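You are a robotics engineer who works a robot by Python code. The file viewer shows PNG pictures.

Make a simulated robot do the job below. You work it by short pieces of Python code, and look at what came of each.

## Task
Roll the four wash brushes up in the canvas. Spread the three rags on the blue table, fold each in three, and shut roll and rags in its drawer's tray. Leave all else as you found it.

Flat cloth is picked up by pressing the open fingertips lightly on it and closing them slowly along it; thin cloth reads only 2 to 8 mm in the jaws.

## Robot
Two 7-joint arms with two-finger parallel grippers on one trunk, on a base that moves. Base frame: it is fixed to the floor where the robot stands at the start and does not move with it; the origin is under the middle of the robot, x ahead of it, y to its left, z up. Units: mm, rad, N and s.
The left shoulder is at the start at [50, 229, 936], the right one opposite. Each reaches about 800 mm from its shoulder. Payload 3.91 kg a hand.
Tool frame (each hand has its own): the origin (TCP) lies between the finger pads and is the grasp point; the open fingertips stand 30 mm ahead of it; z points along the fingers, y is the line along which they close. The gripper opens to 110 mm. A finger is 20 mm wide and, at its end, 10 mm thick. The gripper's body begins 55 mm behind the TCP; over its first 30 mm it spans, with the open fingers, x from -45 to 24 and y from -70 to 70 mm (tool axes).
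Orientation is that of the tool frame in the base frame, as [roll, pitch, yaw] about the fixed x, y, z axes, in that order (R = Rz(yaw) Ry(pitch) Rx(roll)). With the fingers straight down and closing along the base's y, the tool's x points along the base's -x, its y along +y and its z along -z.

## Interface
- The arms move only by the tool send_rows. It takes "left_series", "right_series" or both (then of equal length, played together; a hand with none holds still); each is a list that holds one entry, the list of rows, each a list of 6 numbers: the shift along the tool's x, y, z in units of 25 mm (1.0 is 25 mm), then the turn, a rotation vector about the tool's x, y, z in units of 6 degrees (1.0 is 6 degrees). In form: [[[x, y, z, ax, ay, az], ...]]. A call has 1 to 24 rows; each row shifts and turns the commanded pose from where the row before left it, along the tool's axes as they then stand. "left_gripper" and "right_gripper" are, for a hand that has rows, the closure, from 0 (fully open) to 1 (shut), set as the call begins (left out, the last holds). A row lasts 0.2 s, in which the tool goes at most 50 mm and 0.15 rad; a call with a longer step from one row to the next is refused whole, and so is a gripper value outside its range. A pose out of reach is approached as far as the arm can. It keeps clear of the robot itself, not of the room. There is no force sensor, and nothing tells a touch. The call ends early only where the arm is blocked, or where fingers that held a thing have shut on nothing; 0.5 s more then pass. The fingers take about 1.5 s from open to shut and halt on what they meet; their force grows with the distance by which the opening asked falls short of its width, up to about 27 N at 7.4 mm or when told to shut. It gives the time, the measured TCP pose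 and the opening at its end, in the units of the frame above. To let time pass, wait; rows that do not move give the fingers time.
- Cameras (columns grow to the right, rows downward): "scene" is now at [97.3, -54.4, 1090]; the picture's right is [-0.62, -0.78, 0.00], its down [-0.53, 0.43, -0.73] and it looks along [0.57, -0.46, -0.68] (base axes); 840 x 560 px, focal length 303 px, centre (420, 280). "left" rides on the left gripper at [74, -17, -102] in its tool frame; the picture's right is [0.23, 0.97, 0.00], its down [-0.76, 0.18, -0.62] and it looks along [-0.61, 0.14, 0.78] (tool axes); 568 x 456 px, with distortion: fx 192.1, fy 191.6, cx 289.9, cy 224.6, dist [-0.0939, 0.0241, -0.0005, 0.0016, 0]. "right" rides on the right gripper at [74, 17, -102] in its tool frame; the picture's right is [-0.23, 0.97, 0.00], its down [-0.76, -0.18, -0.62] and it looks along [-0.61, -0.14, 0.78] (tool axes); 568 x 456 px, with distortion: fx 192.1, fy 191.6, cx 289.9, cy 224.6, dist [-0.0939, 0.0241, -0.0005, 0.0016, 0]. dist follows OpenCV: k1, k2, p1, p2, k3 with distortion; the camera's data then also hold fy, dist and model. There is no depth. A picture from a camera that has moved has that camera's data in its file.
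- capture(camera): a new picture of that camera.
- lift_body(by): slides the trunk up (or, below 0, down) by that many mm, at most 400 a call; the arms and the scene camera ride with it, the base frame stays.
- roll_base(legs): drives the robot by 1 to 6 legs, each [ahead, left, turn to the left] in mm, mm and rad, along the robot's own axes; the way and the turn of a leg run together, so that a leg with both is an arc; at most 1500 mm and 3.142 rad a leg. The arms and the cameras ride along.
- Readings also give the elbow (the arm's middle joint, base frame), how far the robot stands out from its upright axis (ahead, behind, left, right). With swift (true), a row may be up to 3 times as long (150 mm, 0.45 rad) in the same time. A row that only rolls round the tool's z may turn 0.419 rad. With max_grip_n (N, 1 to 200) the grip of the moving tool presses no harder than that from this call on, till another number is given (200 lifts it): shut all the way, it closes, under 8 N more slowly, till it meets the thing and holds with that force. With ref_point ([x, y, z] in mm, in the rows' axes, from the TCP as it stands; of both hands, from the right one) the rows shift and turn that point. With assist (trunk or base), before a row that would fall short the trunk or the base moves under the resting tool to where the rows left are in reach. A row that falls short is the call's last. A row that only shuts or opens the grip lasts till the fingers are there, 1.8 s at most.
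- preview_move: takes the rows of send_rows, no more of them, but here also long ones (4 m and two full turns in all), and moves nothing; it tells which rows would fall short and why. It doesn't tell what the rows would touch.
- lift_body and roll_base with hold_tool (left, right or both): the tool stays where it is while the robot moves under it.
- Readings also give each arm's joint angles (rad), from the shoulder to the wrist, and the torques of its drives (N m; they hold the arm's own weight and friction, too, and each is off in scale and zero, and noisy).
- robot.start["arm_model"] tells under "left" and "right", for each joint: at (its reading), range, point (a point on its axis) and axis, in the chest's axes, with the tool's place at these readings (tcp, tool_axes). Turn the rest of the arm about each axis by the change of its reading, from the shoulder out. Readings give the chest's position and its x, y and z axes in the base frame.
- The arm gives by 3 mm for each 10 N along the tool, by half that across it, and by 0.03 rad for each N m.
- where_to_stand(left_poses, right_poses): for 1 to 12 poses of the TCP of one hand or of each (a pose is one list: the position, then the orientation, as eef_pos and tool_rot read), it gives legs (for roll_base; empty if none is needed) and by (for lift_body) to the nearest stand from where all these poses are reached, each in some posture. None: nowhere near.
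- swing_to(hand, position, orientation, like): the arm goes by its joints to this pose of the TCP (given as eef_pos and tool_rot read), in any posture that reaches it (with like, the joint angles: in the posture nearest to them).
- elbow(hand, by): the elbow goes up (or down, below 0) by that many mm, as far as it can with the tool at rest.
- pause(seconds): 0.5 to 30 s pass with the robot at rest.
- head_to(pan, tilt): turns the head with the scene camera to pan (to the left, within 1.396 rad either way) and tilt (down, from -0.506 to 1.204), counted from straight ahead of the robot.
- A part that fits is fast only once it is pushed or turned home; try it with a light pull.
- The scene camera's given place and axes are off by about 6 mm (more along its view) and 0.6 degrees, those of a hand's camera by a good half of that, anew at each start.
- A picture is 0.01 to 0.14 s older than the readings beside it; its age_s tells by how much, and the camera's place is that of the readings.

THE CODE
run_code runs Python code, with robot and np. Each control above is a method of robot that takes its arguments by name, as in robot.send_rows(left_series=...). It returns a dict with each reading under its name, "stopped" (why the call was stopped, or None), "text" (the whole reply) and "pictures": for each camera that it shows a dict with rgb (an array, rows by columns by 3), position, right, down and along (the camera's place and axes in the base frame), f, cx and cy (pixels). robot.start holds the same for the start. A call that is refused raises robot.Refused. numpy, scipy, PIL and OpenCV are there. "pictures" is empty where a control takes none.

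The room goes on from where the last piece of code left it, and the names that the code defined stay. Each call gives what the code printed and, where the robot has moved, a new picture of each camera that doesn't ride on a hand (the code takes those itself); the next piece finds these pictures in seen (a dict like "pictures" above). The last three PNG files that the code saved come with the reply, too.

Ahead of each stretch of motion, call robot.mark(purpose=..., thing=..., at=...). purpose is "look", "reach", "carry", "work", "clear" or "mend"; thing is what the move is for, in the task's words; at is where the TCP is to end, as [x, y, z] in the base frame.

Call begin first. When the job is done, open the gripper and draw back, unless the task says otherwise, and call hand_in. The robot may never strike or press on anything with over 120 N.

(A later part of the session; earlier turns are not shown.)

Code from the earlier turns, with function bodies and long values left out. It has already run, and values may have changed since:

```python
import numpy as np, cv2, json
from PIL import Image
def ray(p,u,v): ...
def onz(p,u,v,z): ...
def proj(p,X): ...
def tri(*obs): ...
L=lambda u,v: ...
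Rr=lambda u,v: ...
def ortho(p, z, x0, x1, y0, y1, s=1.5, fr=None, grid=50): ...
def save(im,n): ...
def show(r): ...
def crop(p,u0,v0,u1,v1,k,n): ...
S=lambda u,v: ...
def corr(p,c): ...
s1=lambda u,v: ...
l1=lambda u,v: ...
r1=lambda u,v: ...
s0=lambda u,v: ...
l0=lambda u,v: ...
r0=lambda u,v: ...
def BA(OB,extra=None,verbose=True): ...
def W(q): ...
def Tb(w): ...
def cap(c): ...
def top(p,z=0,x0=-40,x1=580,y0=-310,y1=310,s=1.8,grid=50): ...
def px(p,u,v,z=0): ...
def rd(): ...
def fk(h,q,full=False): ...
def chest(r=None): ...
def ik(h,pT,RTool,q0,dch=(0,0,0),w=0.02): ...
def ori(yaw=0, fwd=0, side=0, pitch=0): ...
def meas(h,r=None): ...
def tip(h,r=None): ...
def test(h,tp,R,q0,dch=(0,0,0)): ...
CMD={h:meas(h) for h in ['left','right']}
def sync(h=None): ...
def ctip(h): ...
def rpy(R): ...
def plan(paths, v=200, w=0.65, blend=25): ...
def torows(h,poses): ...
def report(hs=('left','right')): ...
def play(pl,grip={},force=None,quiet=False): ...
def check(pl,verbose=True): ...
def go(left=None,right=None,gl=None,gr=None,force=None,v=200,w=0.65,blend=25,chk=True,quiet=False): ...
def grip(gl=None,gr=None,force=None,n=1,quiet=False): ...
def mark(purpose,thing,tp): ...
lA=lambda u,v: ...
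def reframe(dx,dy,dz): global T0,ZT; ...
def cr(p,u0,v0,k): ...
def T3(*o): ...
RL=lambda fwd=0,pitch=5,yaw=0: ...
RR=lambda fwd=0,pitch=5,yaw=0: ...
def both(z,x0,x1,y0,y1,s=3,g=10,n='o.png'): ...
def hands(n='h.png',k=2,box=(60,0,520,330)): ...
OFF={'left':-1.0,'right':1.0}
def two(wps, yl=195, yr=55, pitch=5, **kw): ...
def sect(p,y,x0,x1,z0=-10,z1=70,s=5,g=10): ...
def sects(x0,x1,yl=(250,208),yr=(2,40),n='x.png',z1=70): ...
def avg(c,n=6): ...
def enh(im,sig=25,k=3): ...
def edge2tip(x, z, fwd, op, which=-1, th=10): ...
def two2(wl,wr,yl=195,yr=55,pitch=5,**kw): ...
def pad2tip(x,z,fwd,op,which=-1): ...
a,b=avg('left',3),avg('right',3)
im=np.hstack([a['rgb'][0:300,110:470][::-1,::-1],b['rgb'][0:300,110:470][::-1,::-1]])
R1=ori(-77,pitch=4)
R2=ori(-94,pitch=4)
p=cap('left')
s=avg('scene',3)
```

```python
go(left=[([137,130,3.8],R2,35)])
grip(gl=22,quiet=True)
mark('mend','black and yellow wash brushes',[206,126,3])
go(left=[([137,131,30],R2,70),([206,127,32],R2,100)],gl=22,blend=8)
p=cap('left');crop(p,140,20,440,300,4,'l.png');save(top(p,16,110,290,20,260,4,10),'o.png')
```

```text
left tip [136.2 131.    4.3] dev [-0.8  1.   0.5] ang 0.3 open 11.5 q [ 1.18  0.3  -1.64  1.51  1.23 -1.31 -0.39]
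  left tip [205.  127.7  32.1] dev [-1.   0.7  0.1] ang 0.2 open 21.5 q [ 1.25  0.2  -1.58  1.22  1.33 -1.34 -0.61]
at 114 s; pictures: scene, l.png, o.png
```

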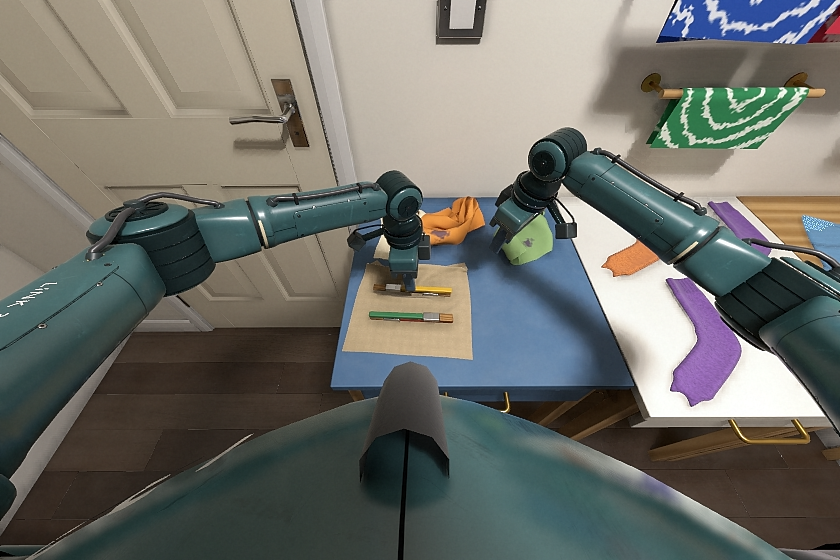

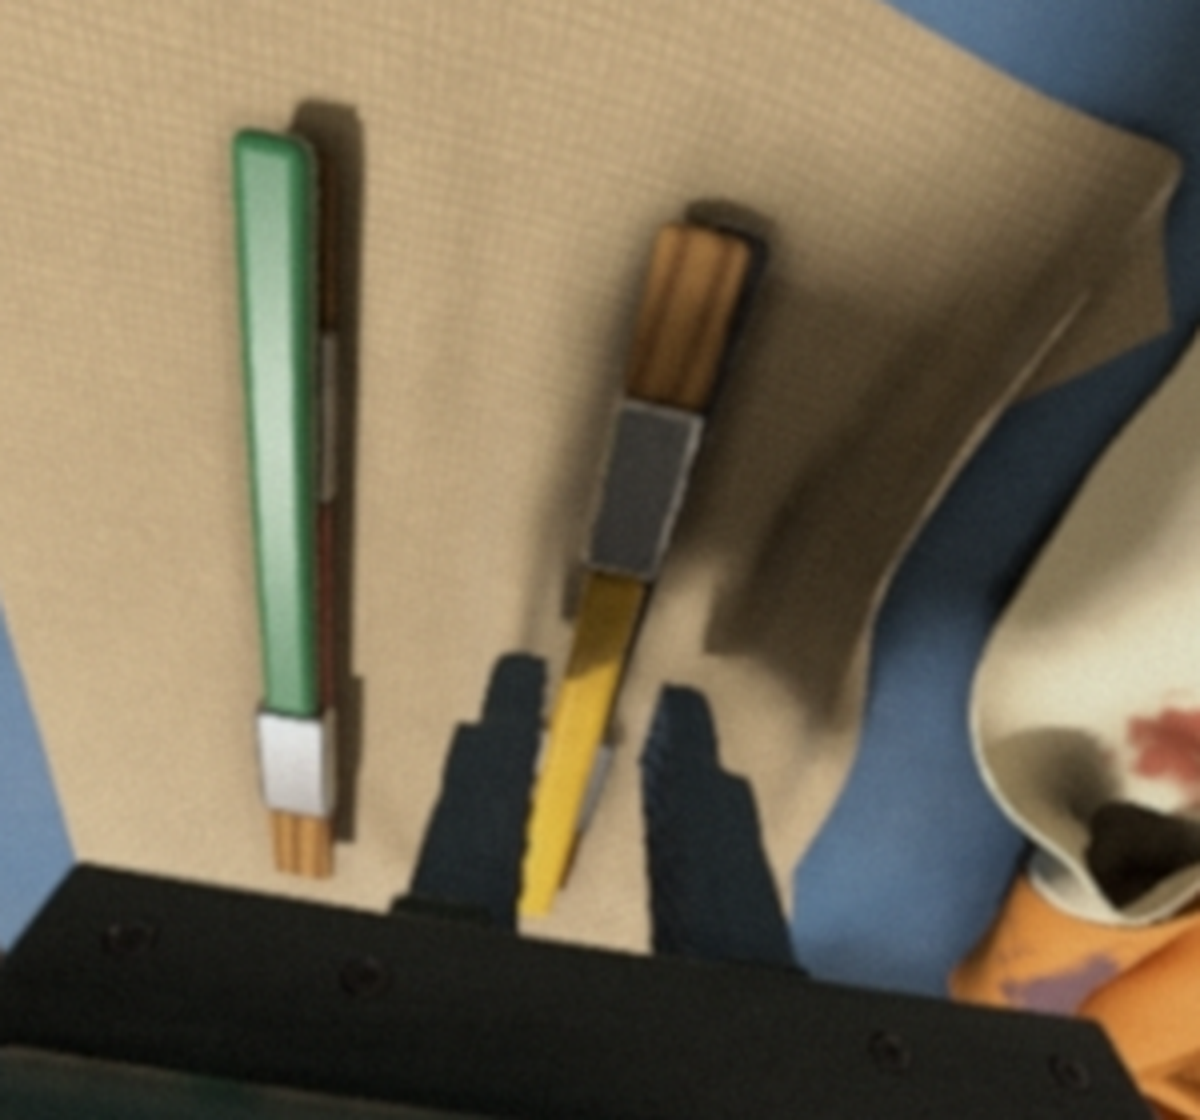

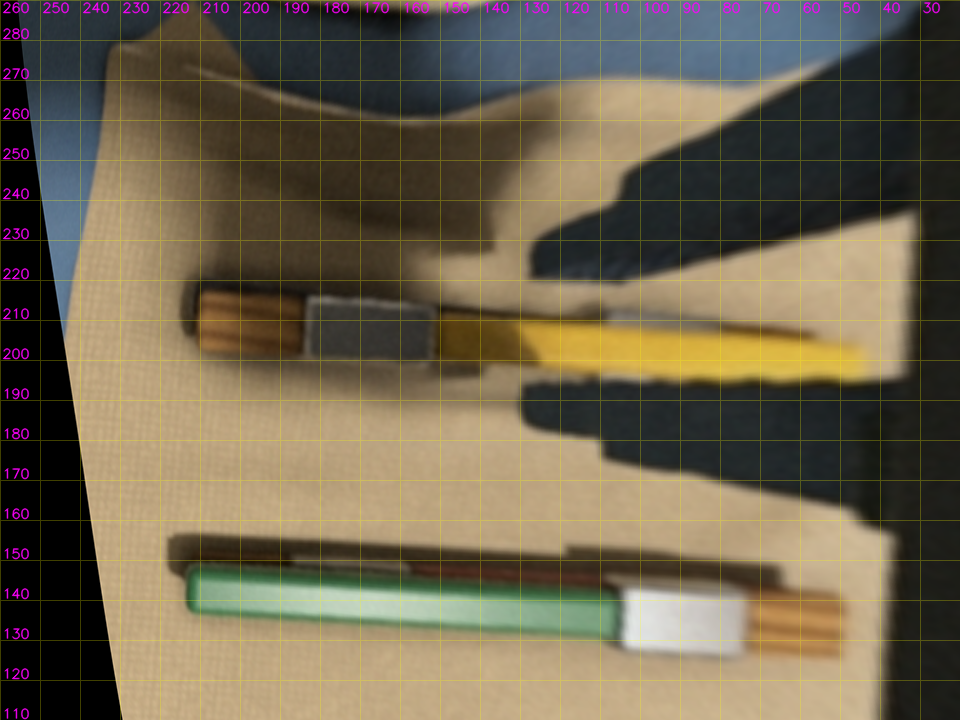

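```python
go(left=[([204.3,129,20],R2,60),([204.3,129,4],R2,35)])
grip(gl=0,force=12)
go(left=[([204,129,20],R2,50),([162,130,21],R2,60)],blend=6)
p=cap('left');crop(p,140,20,440,300,4,'l.png')
s=avg('scene',3);crop(s,330,240,500,380,8,'s.png')
```

```text
left tip [203.9 129.6   3.8] dev [-0.4  0.6 -0.2] ang 0.3 open 21.5 q [ 1.2   0.19 -1.59  1.18  1.31 -1.3  -0.63]
  left tip [203.7 129.5   4.3] dev [-0.6  0.5  0.3] ang 0.2 open 11.5 q [ 1.2   0.19 -1.59  1.18  1.3  -1.3  -0.62]
  left tip [161.2 130.9  21.6] dev [-0.8  0.9  0.6] ang 0.2 open 11.5 q [ 1.23  0.28 -1.62  1.44  1.29 -1.32 -0.46]
at 118 s; pictures: scene, l.png, s.png
```

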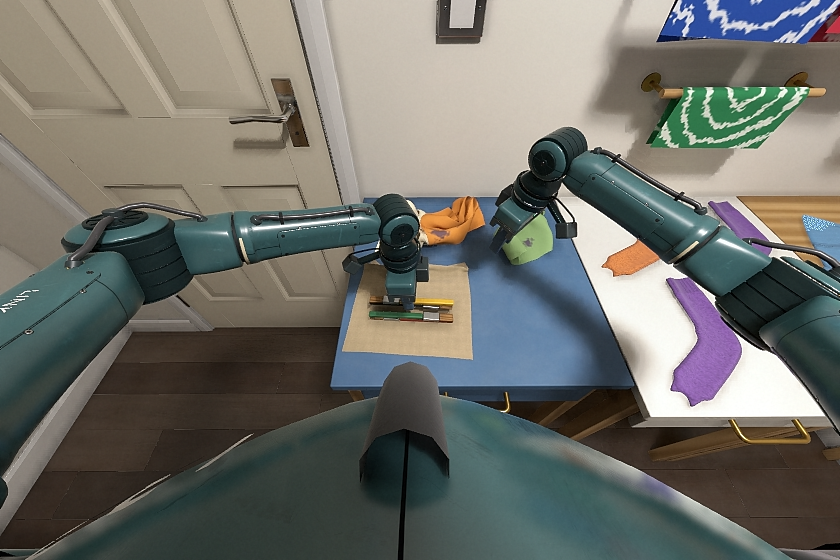

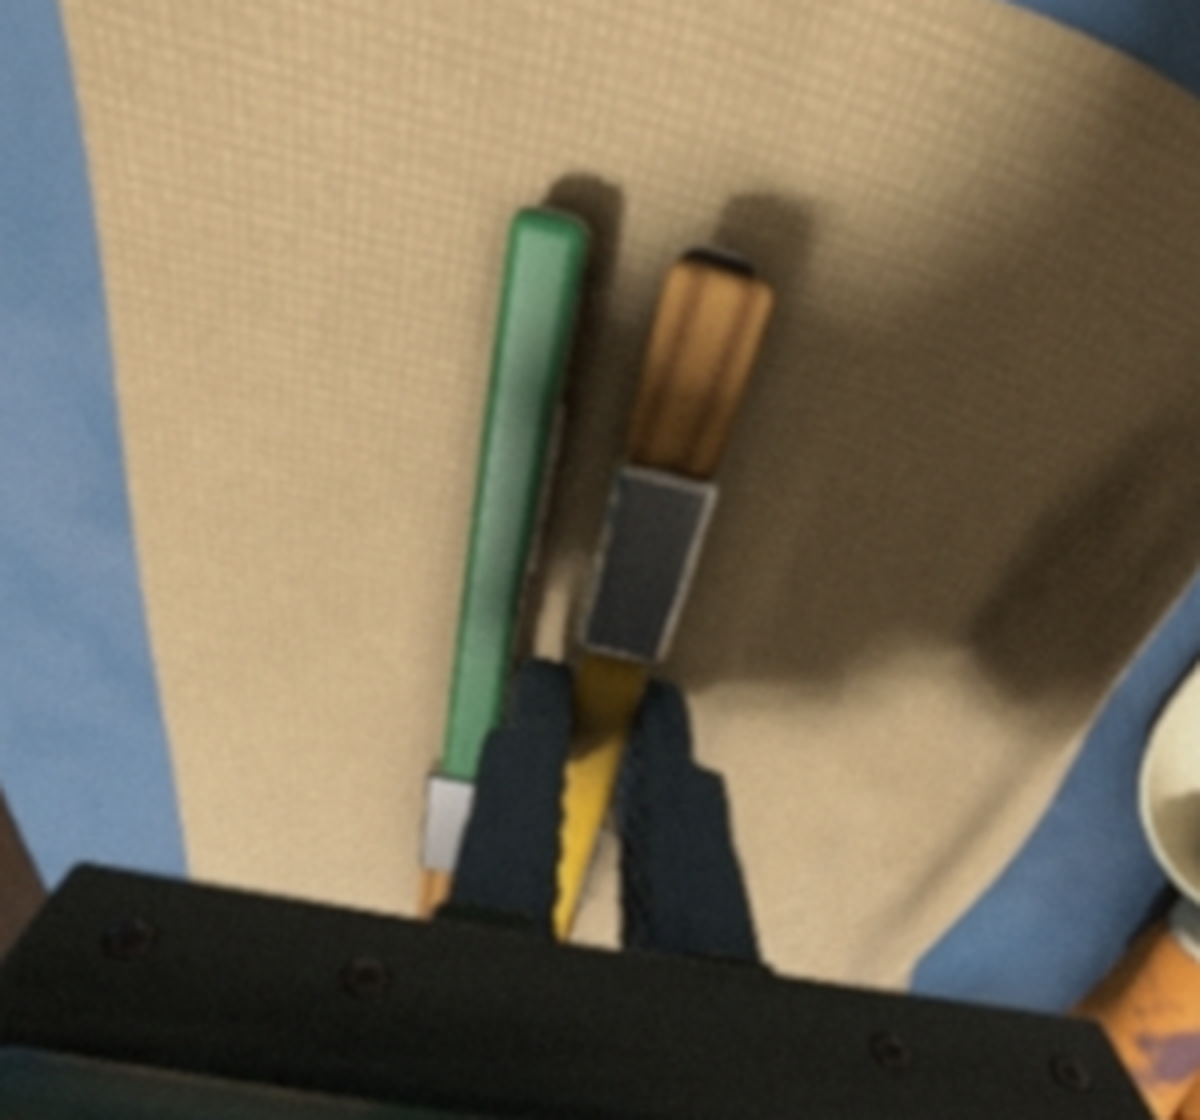

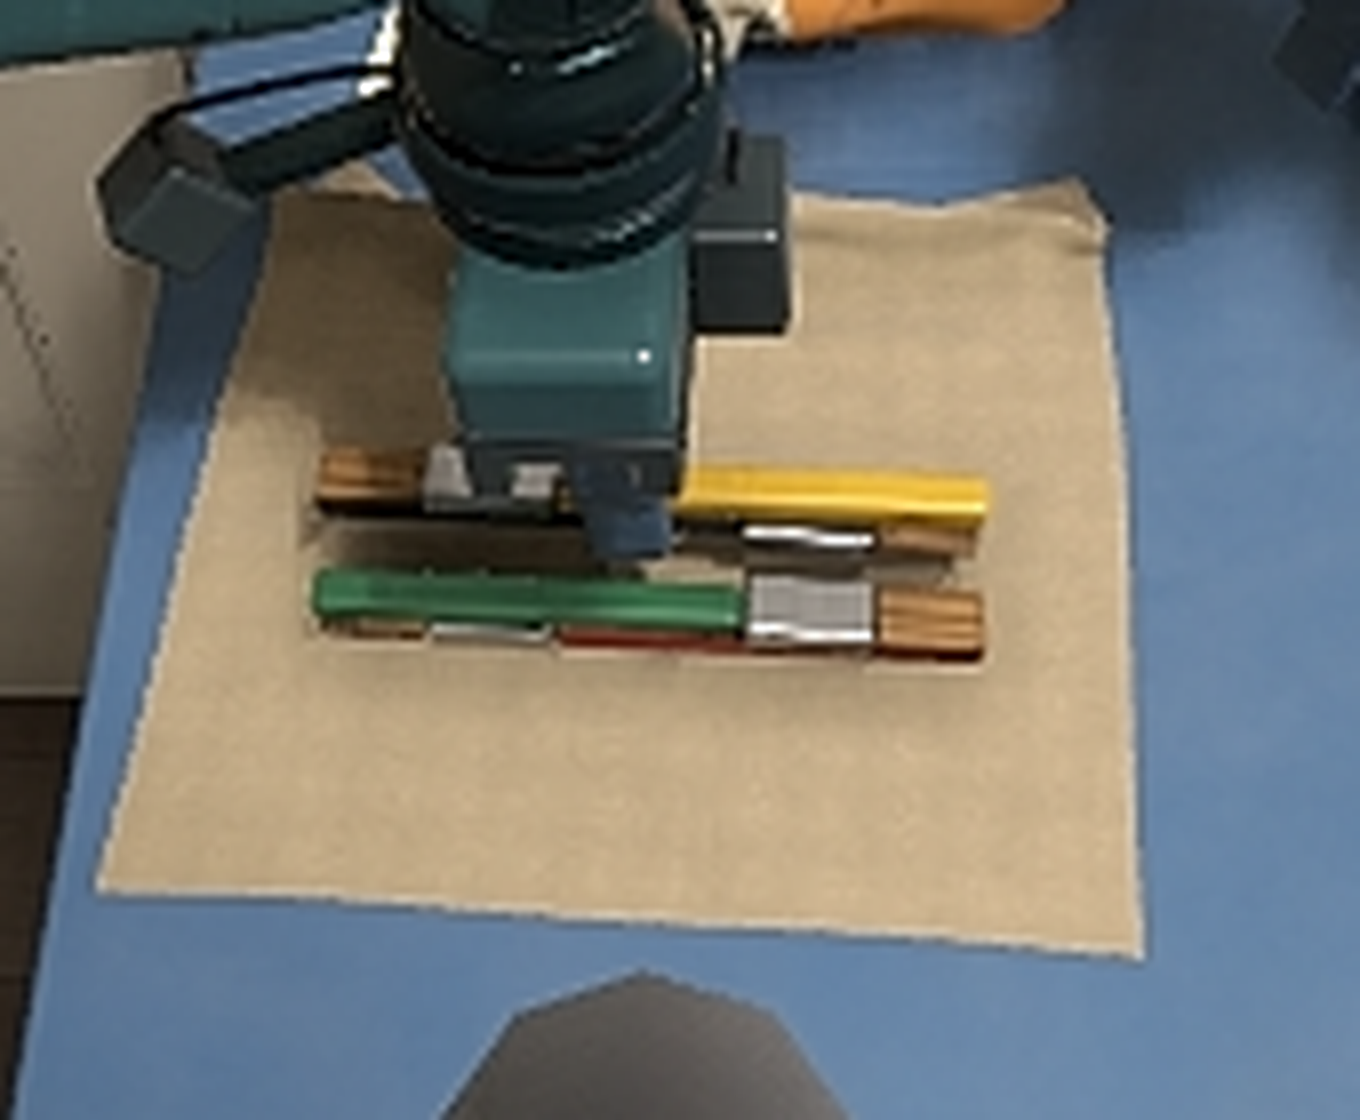

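```python
go(left=[([160.6,130,4.3],R2,30)],quiet=True)
grip(gl=16.5,quiet=True)
s=avg('scene',3);sc=cr(s,330,240,8)
cL=px(*sc(97,890),1);cR=px(*sc(1144,958),1);print(cL,cR)
YW=-4
Rc=lambda pitch,side=0:ori(YW,pitch=pitch,side=side)
mark('reach','canvas',[60,20,3])
go(left=[([160.6,131,32],R2,60),([120,190,70],ori(-50,pitch=12)),([72,240,30],Rc(22))],right=[([230,-45,92],ori(40,pitch=13)),([140,-15,80],ori(15,pitch=18)),([56,20,30],Rc(22))],gl=16.5,gr=27,blend=20)
grip(gl=27,quiet=True)
a,b=avg('left',2),avg('right',2)
save(np.hstack([top(a,1,20,190,170,290,5,10),top(b,1,20,190,-30,90,5,10)]),'o.png');hands()
s=avg('scene',3);crop(s,330,240,500,380,8,'s.png')
```

```text
[ 65.74 259.4    1.  ] [47.77 12.6   1.  ]
  left tip [ 71.7 240.3  30.5] dev [-0.3  0.3  0.5] ang 0.2 open 16.6 q [ 0.92  0.75 -1.54  2.21  0.56 -1.46  1.43]
  right tip [55.9 22.2 30.9] dev [-0.1  2.2  0.9] ang 0.2 open 27.4 q [ 0.56  0.55 -1.21  2.19  0.36 -1.75  1.36]
at 124 s; pictures: scene, o.png, h.png, s.png
```

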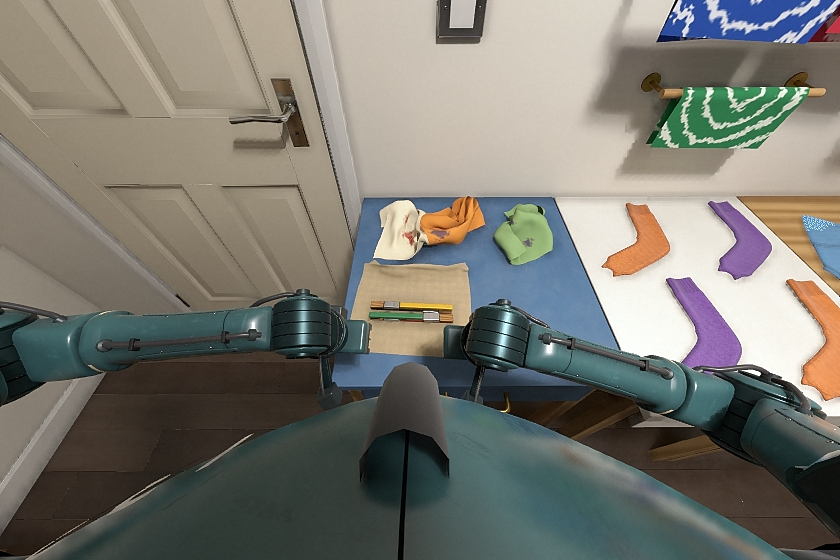

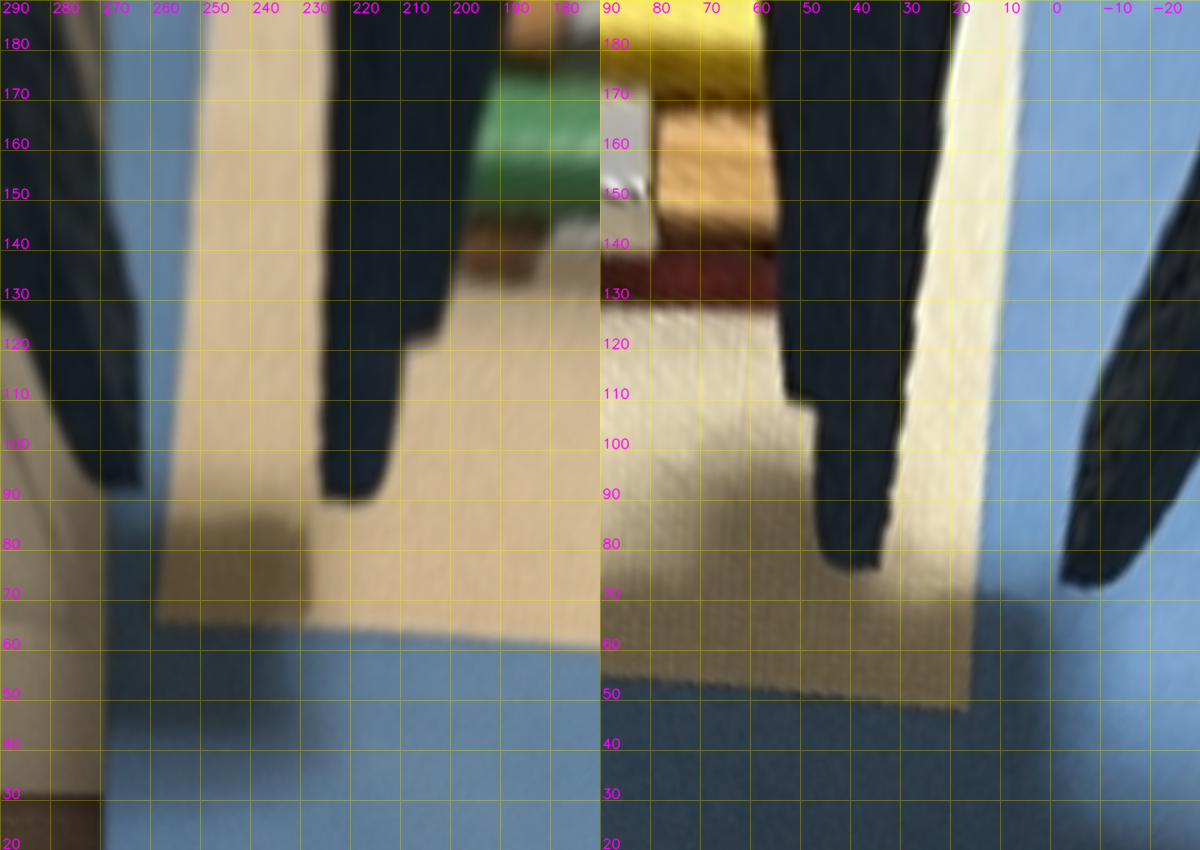

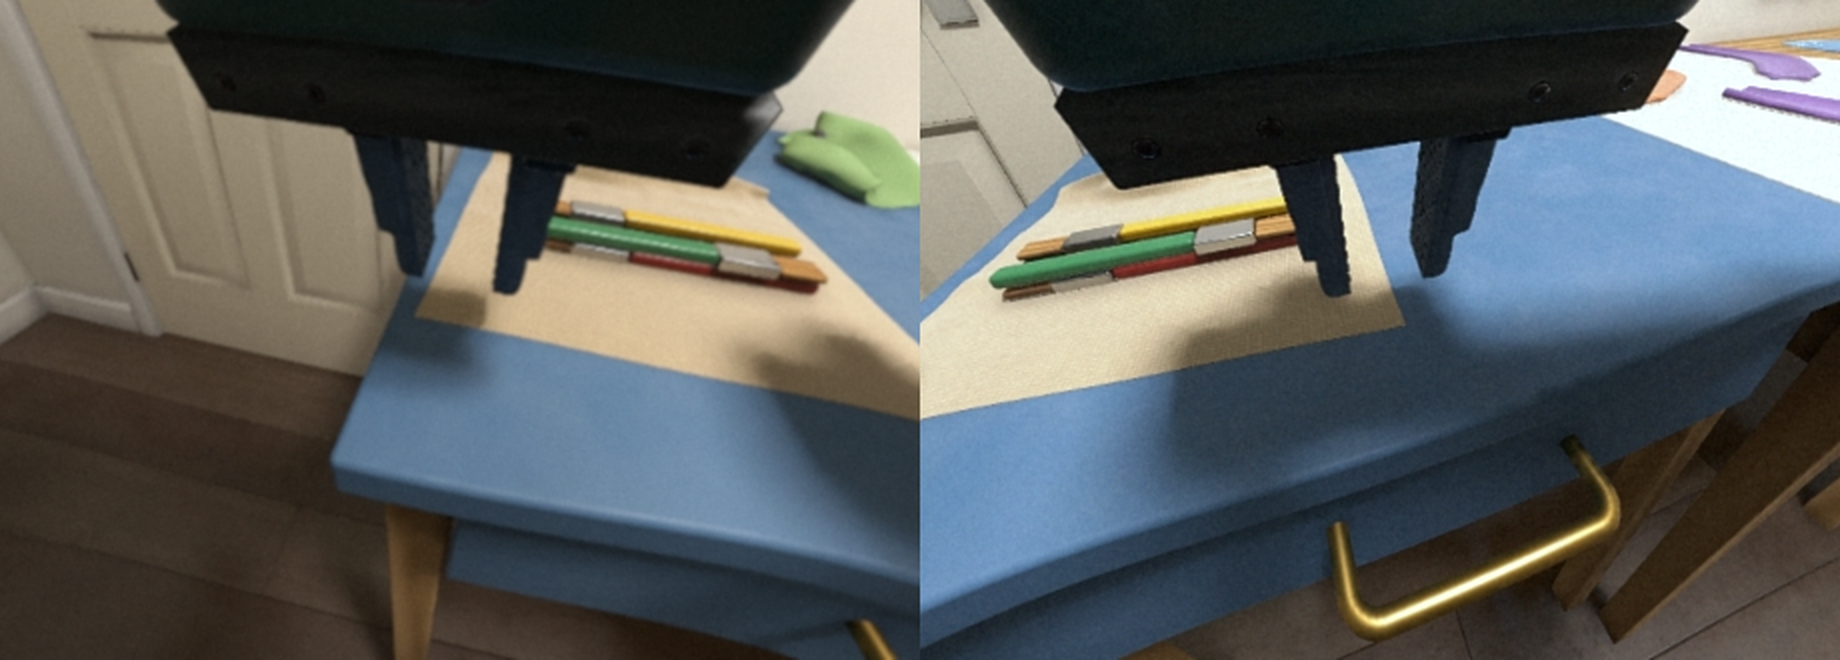

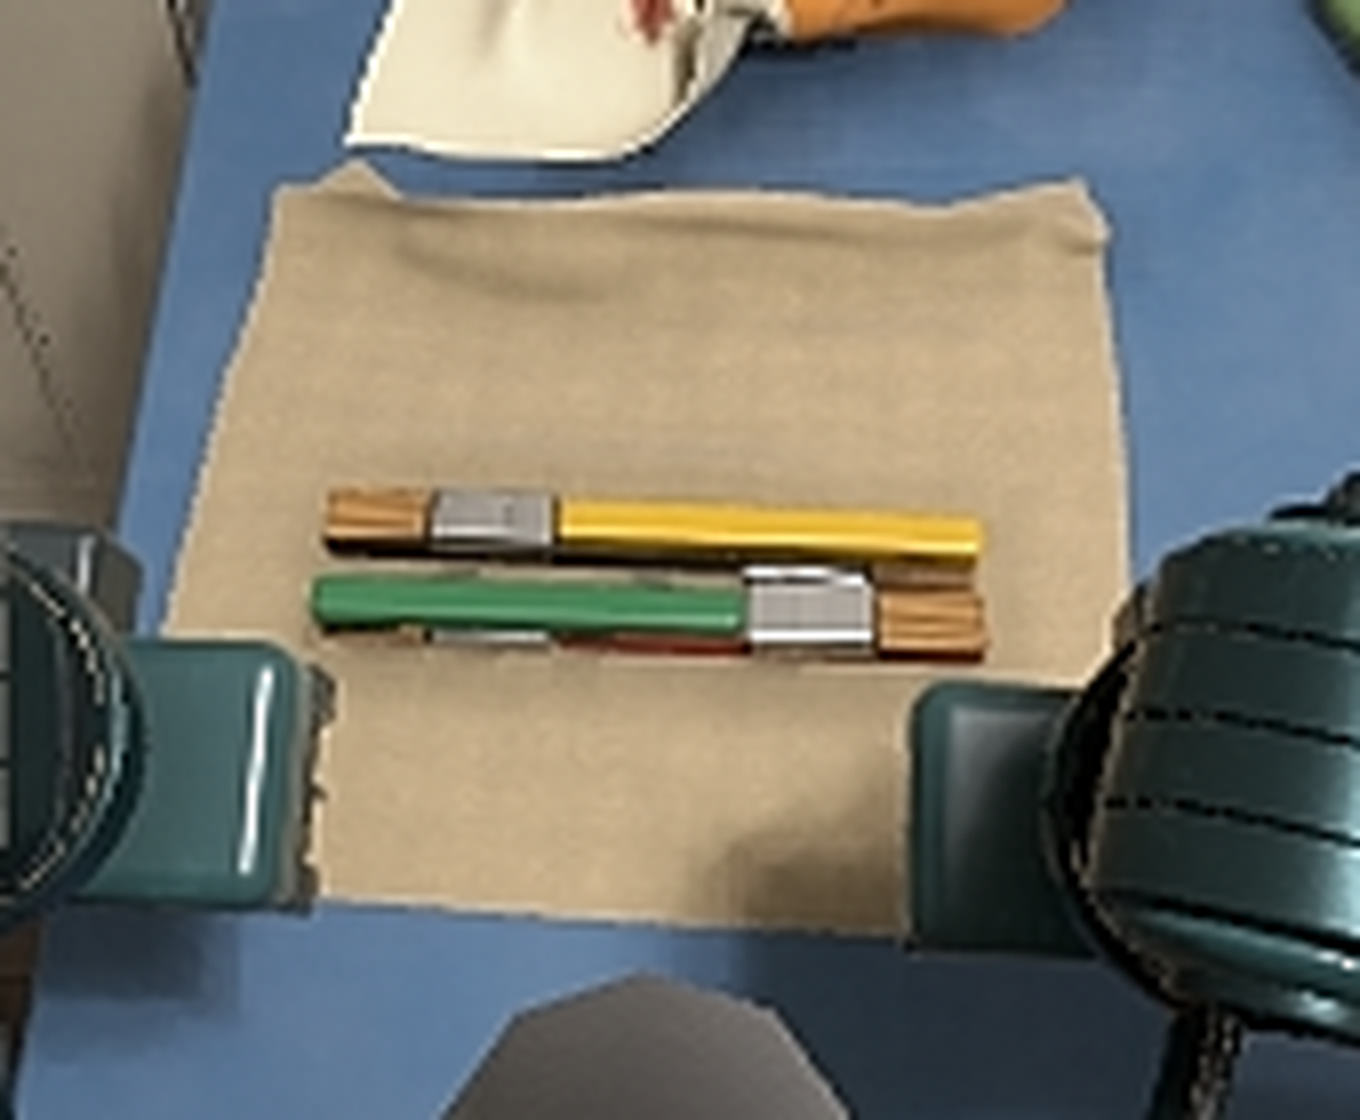

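```python
mark('work','canvas',[65,33,3])
go(left=[([80,241,14],Rc(22),60),([80,241,0.8],Rc(22),25)],right=[([65,31.5,15],Rc(22),60),([65,31.5,2.5],Rc(22),25)])
hands('h0.png',k=3,box=(140,60,440,300))
```

```text
left tip [ 79.4 241.1   5. ] dev [-0.6  0.1  4.2] ang 0.3 open 26.6 q [ 0.88  0.74 -1.55  2.13  0.51 -1.4   1.41]
  right tip [65.  33.6  6.9] dev [-0.   2.1  4.4] ang 0.2 open 27.4 q [ 0.55  0.51 -1.23  2.09  0.32 -1.68  1.35]
at 125 s; pictures: scene, h0.png
```

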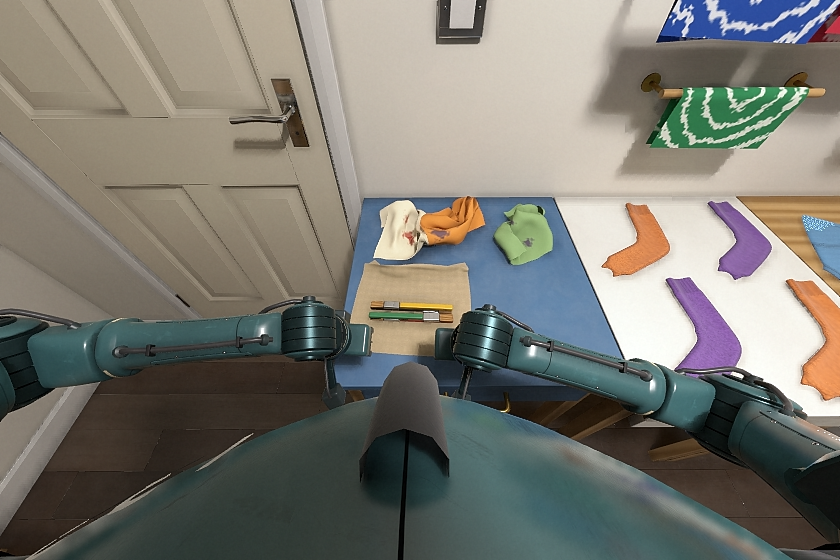

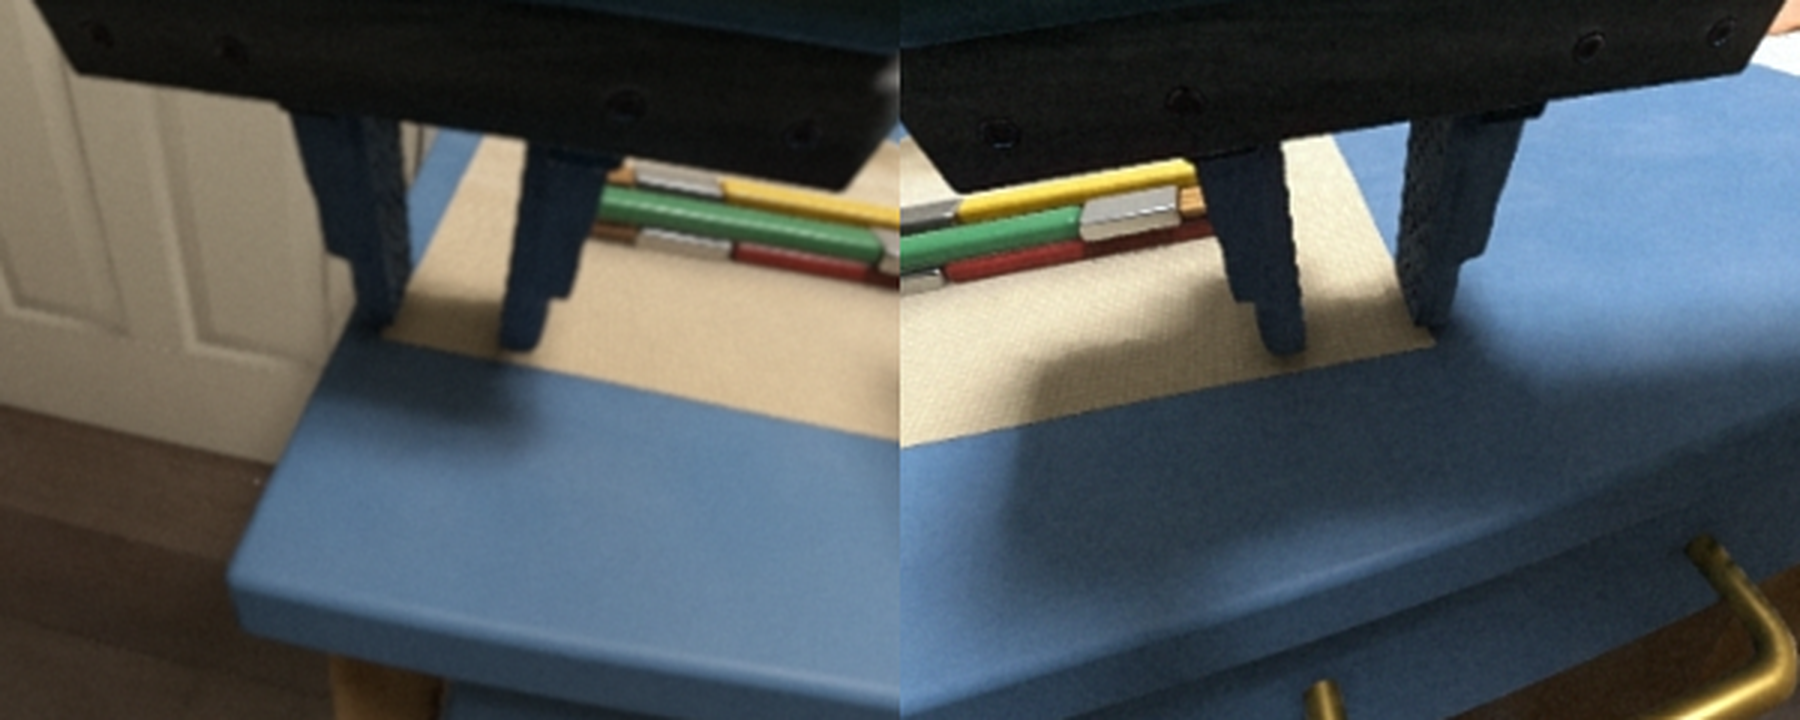

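```python
go(left=[([79.5,232,2.5],Rc(22),25)],right=[([65.6,40.5,4.3],Rc(22),25)],quiet=True)
grip(gl=0,gr=0,force=20)
hands('h0.png',k=3,box=(140,60,440,300))
go(left=[([82,232,16],Rc(20),40)],right=[([68,40.5,18],Rc(20),40)])
hands('h.png',k=2)
```

```text
left tip [ 78.2 232.4   5.1] dev [-1.3  0.4  2.6] ang 0.4 open 1.5 q [ 0.87  0.71 -1.55  2.12  0.51 -1.41  1.42]
  right tip [65.9 43.1  6.8] dev [0.3 2.6 2.5] ang 0.5 open 6.7 q [ 0.55  0.48 -1.24  2.08  0.3  -1.69  1.36]
  left tip [ 80.9 232.8  16.3] dev [-1.1  0.8  0.3] ang 0.2 open 1.9 q [ 0.9   0.71 -1.52  2.13  0.6  -1.44  1.39]
  right tip [67.2 42.1 18.9] dev [-0.8  1.6  0.9] ang 0.3 open 6.7 q [ 0.59  0.48 -1.22  2.09  0.39 -1.73  1.35]
at 128 s; pictures: scene, h0.png, h.png
```

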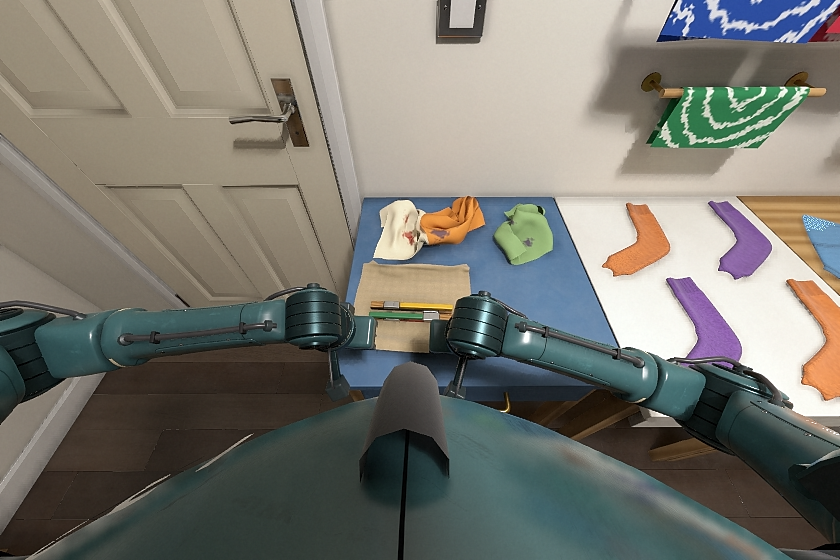

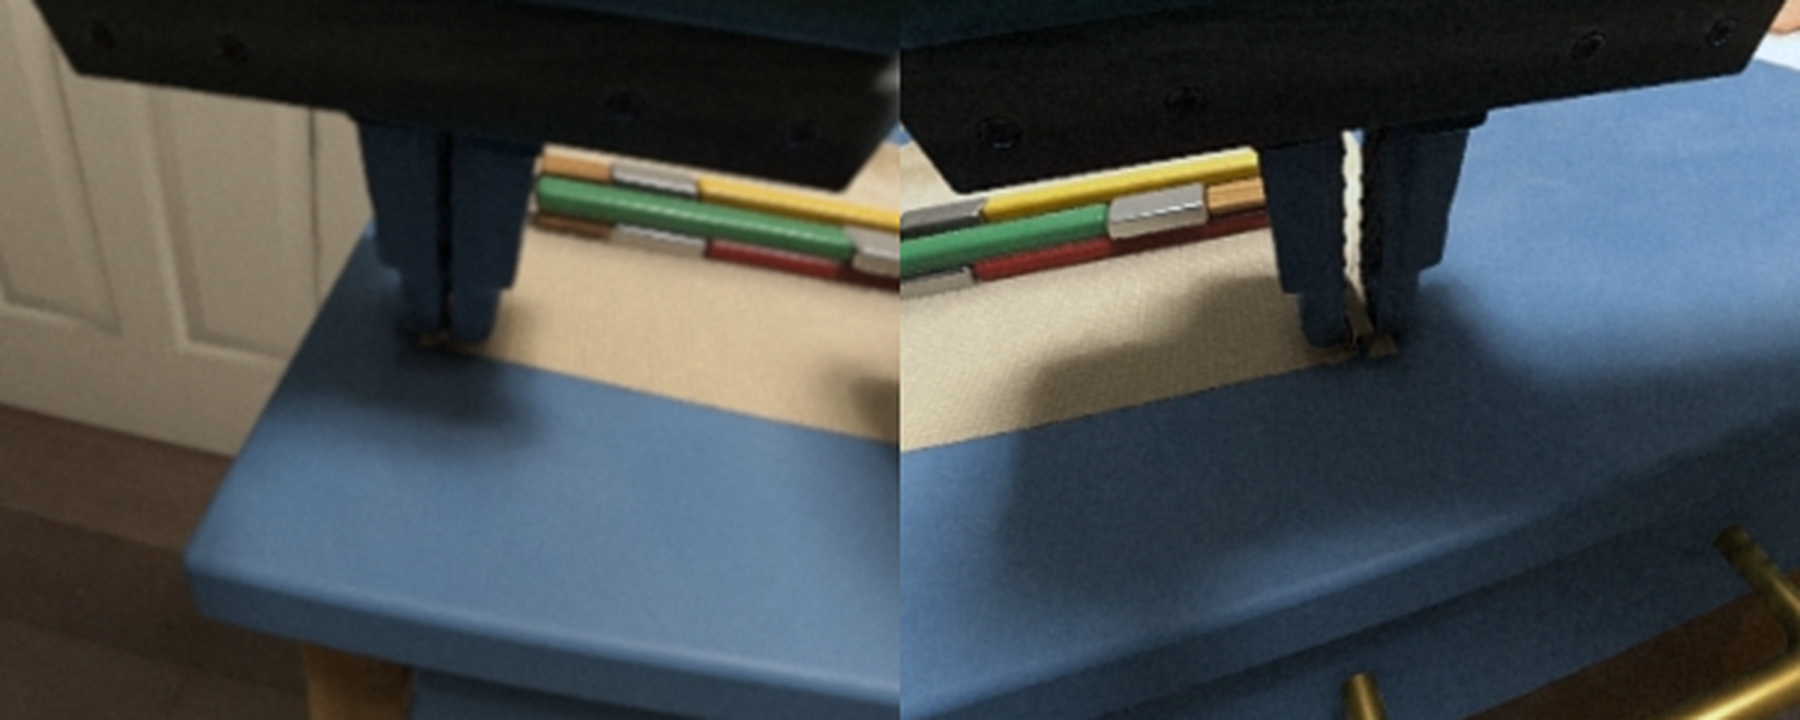

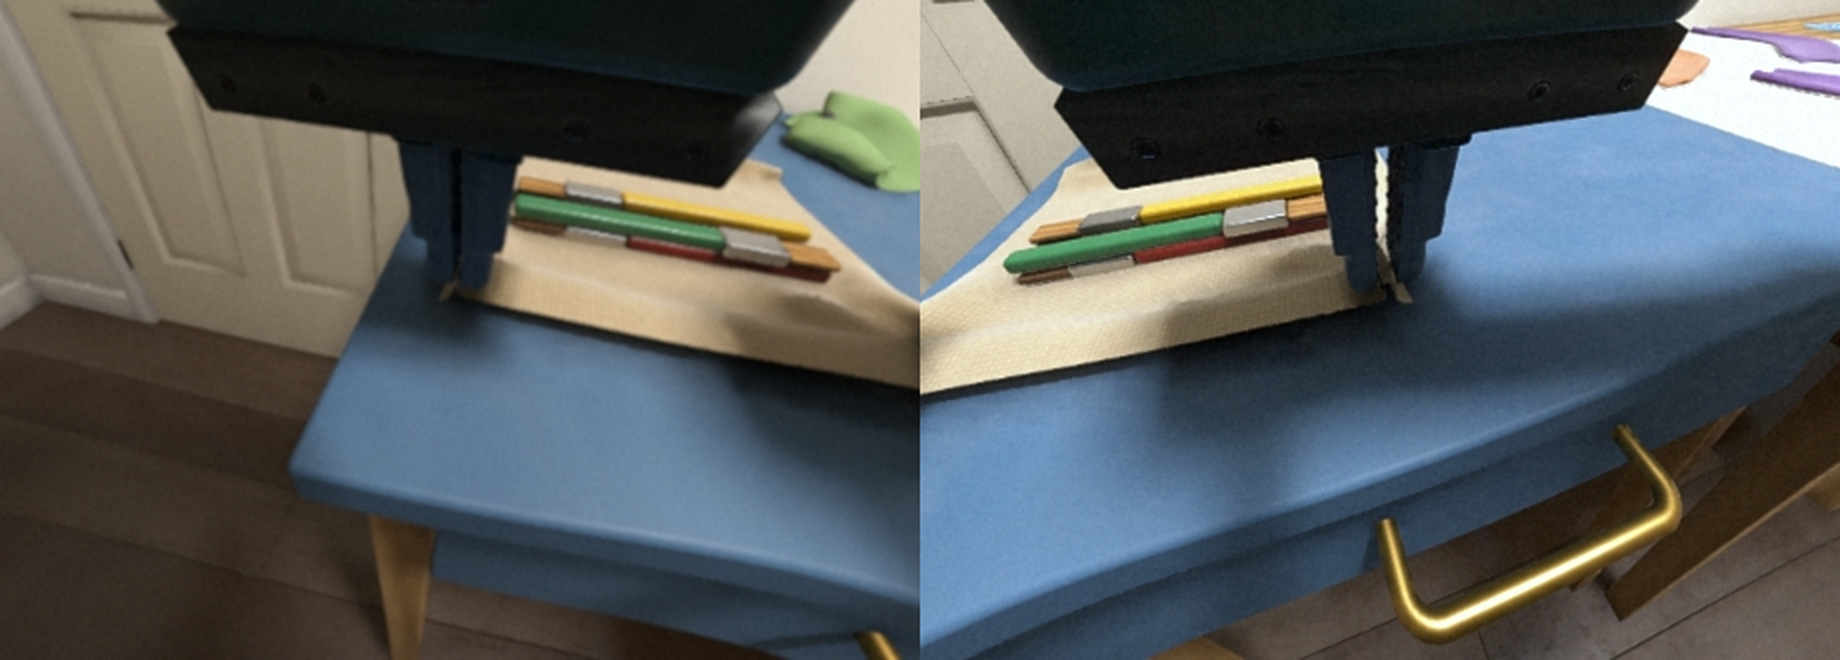

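```python
nrm=np.array([np.cos(np.radians(YW)),np.sin(np.radians(YW)),0]);lat=np.array([-nrm[1],nrm[0],0])
E0={h:ctip(h)+CMD[h][1][:,0]*10 for h in CMD};print(E0)
def ew(h,du,z,fwd,dy,side,inw=0,sp=None):
    sg=1 if h=='left' else -1
    R=ori(YW-sg*dy,fwd=fwd,side=-sg*side)
    e=E0[h]+nrm*du-sg*lat*inw;e[2]=z+OFF[h]
    return (e-R[:,0]*10,R)+((sp,) if sp else ())
def eboth(wps,**kw): return go(left=[ew('left',*w) for w in wps],right=[ew('right',*w) for w in wps],**kw)
mark('work','canvas',[140,37,45])
eboth([(14,33,8,16,6),(41,50,-8,28,10),(71,50,-18,30,10)],v=55,w=0.5,blend=10)
hands('h.png',k=2)
s=avg('scene',3);crop(s,330,240,500,380,8,'s.png')
```

```text
{'left': array([ 72.63, 232.66,  12.58]), 'right': array([58.63, 41.16, 14.58])}
  left tip [150.4 222.6  48.5] dev [-0.9  0.9  1. ] ang 0.3 open 1.9 q [ 1.15  0.49 -1.4   1.36  1.56 -1.55  0.22]
  right tip [137.9  42.8  50.1] dev [-0.1  1.8  1.1] ang 0.1 open 6.7 q [ 0.9   0.35 -1.02  1.39  1.25 -1.78  0.4 ]
at 131 s; pictures: scene, h.png, s.png
```

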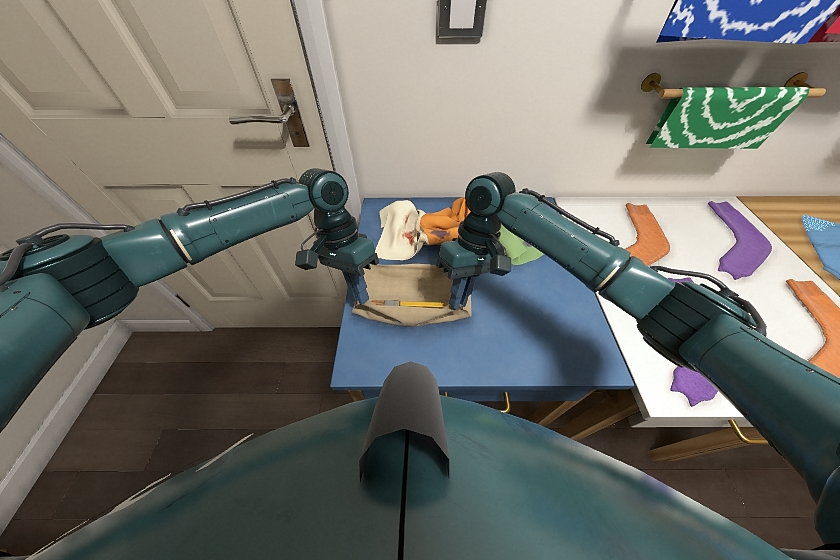

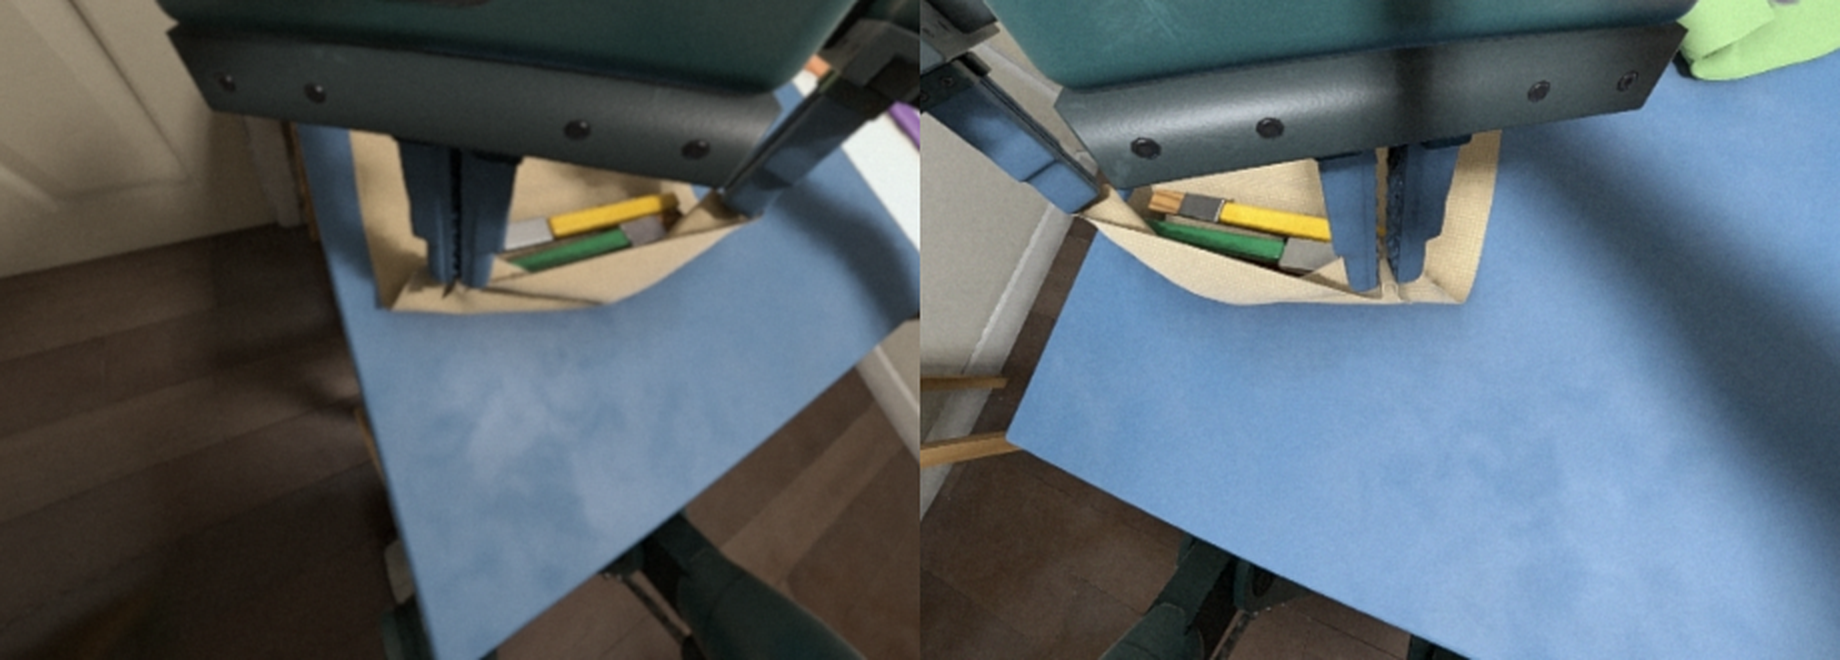

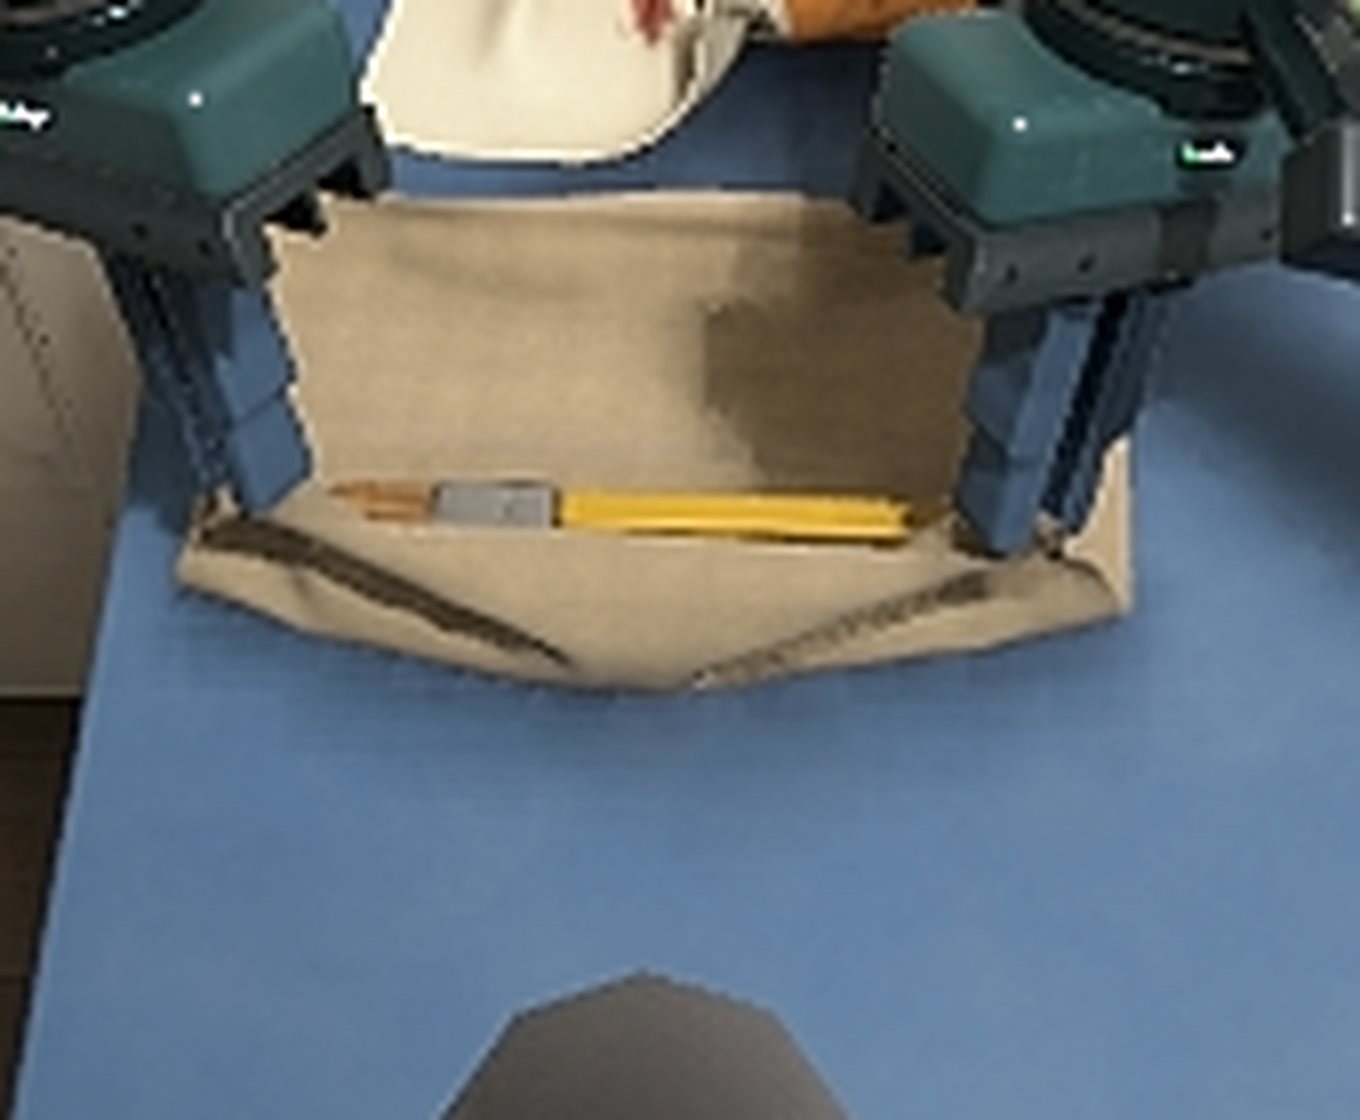

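```python
mark('work','canvas',[175,35,22])
eboth([(94,38,-22,30,10),(110,23,-24,30,10)],v=45,w=0.5,blend=10)
hands('h.png',k=2)
s=avg('scene',3);crop(s,330,240,500,380,8,'s.png')
```

```text
left tip [189.2 219.4  19.6] dev [-0.7  0.5 -0. ] ang 0.4 open 1.9 q [ 1.15  0.27 -1.4   0.89  1.6  -1.62 -0.04]
  right tip [176.4  40.6  22.6] dev [-0.2  2.2  1.5] ang 0.5 open 6.7 q [ 0.98  0.2  -1.04  0.96  1.27 -1.77  0.17]
at 134 s; pictures: scene, h.png, s.png
```

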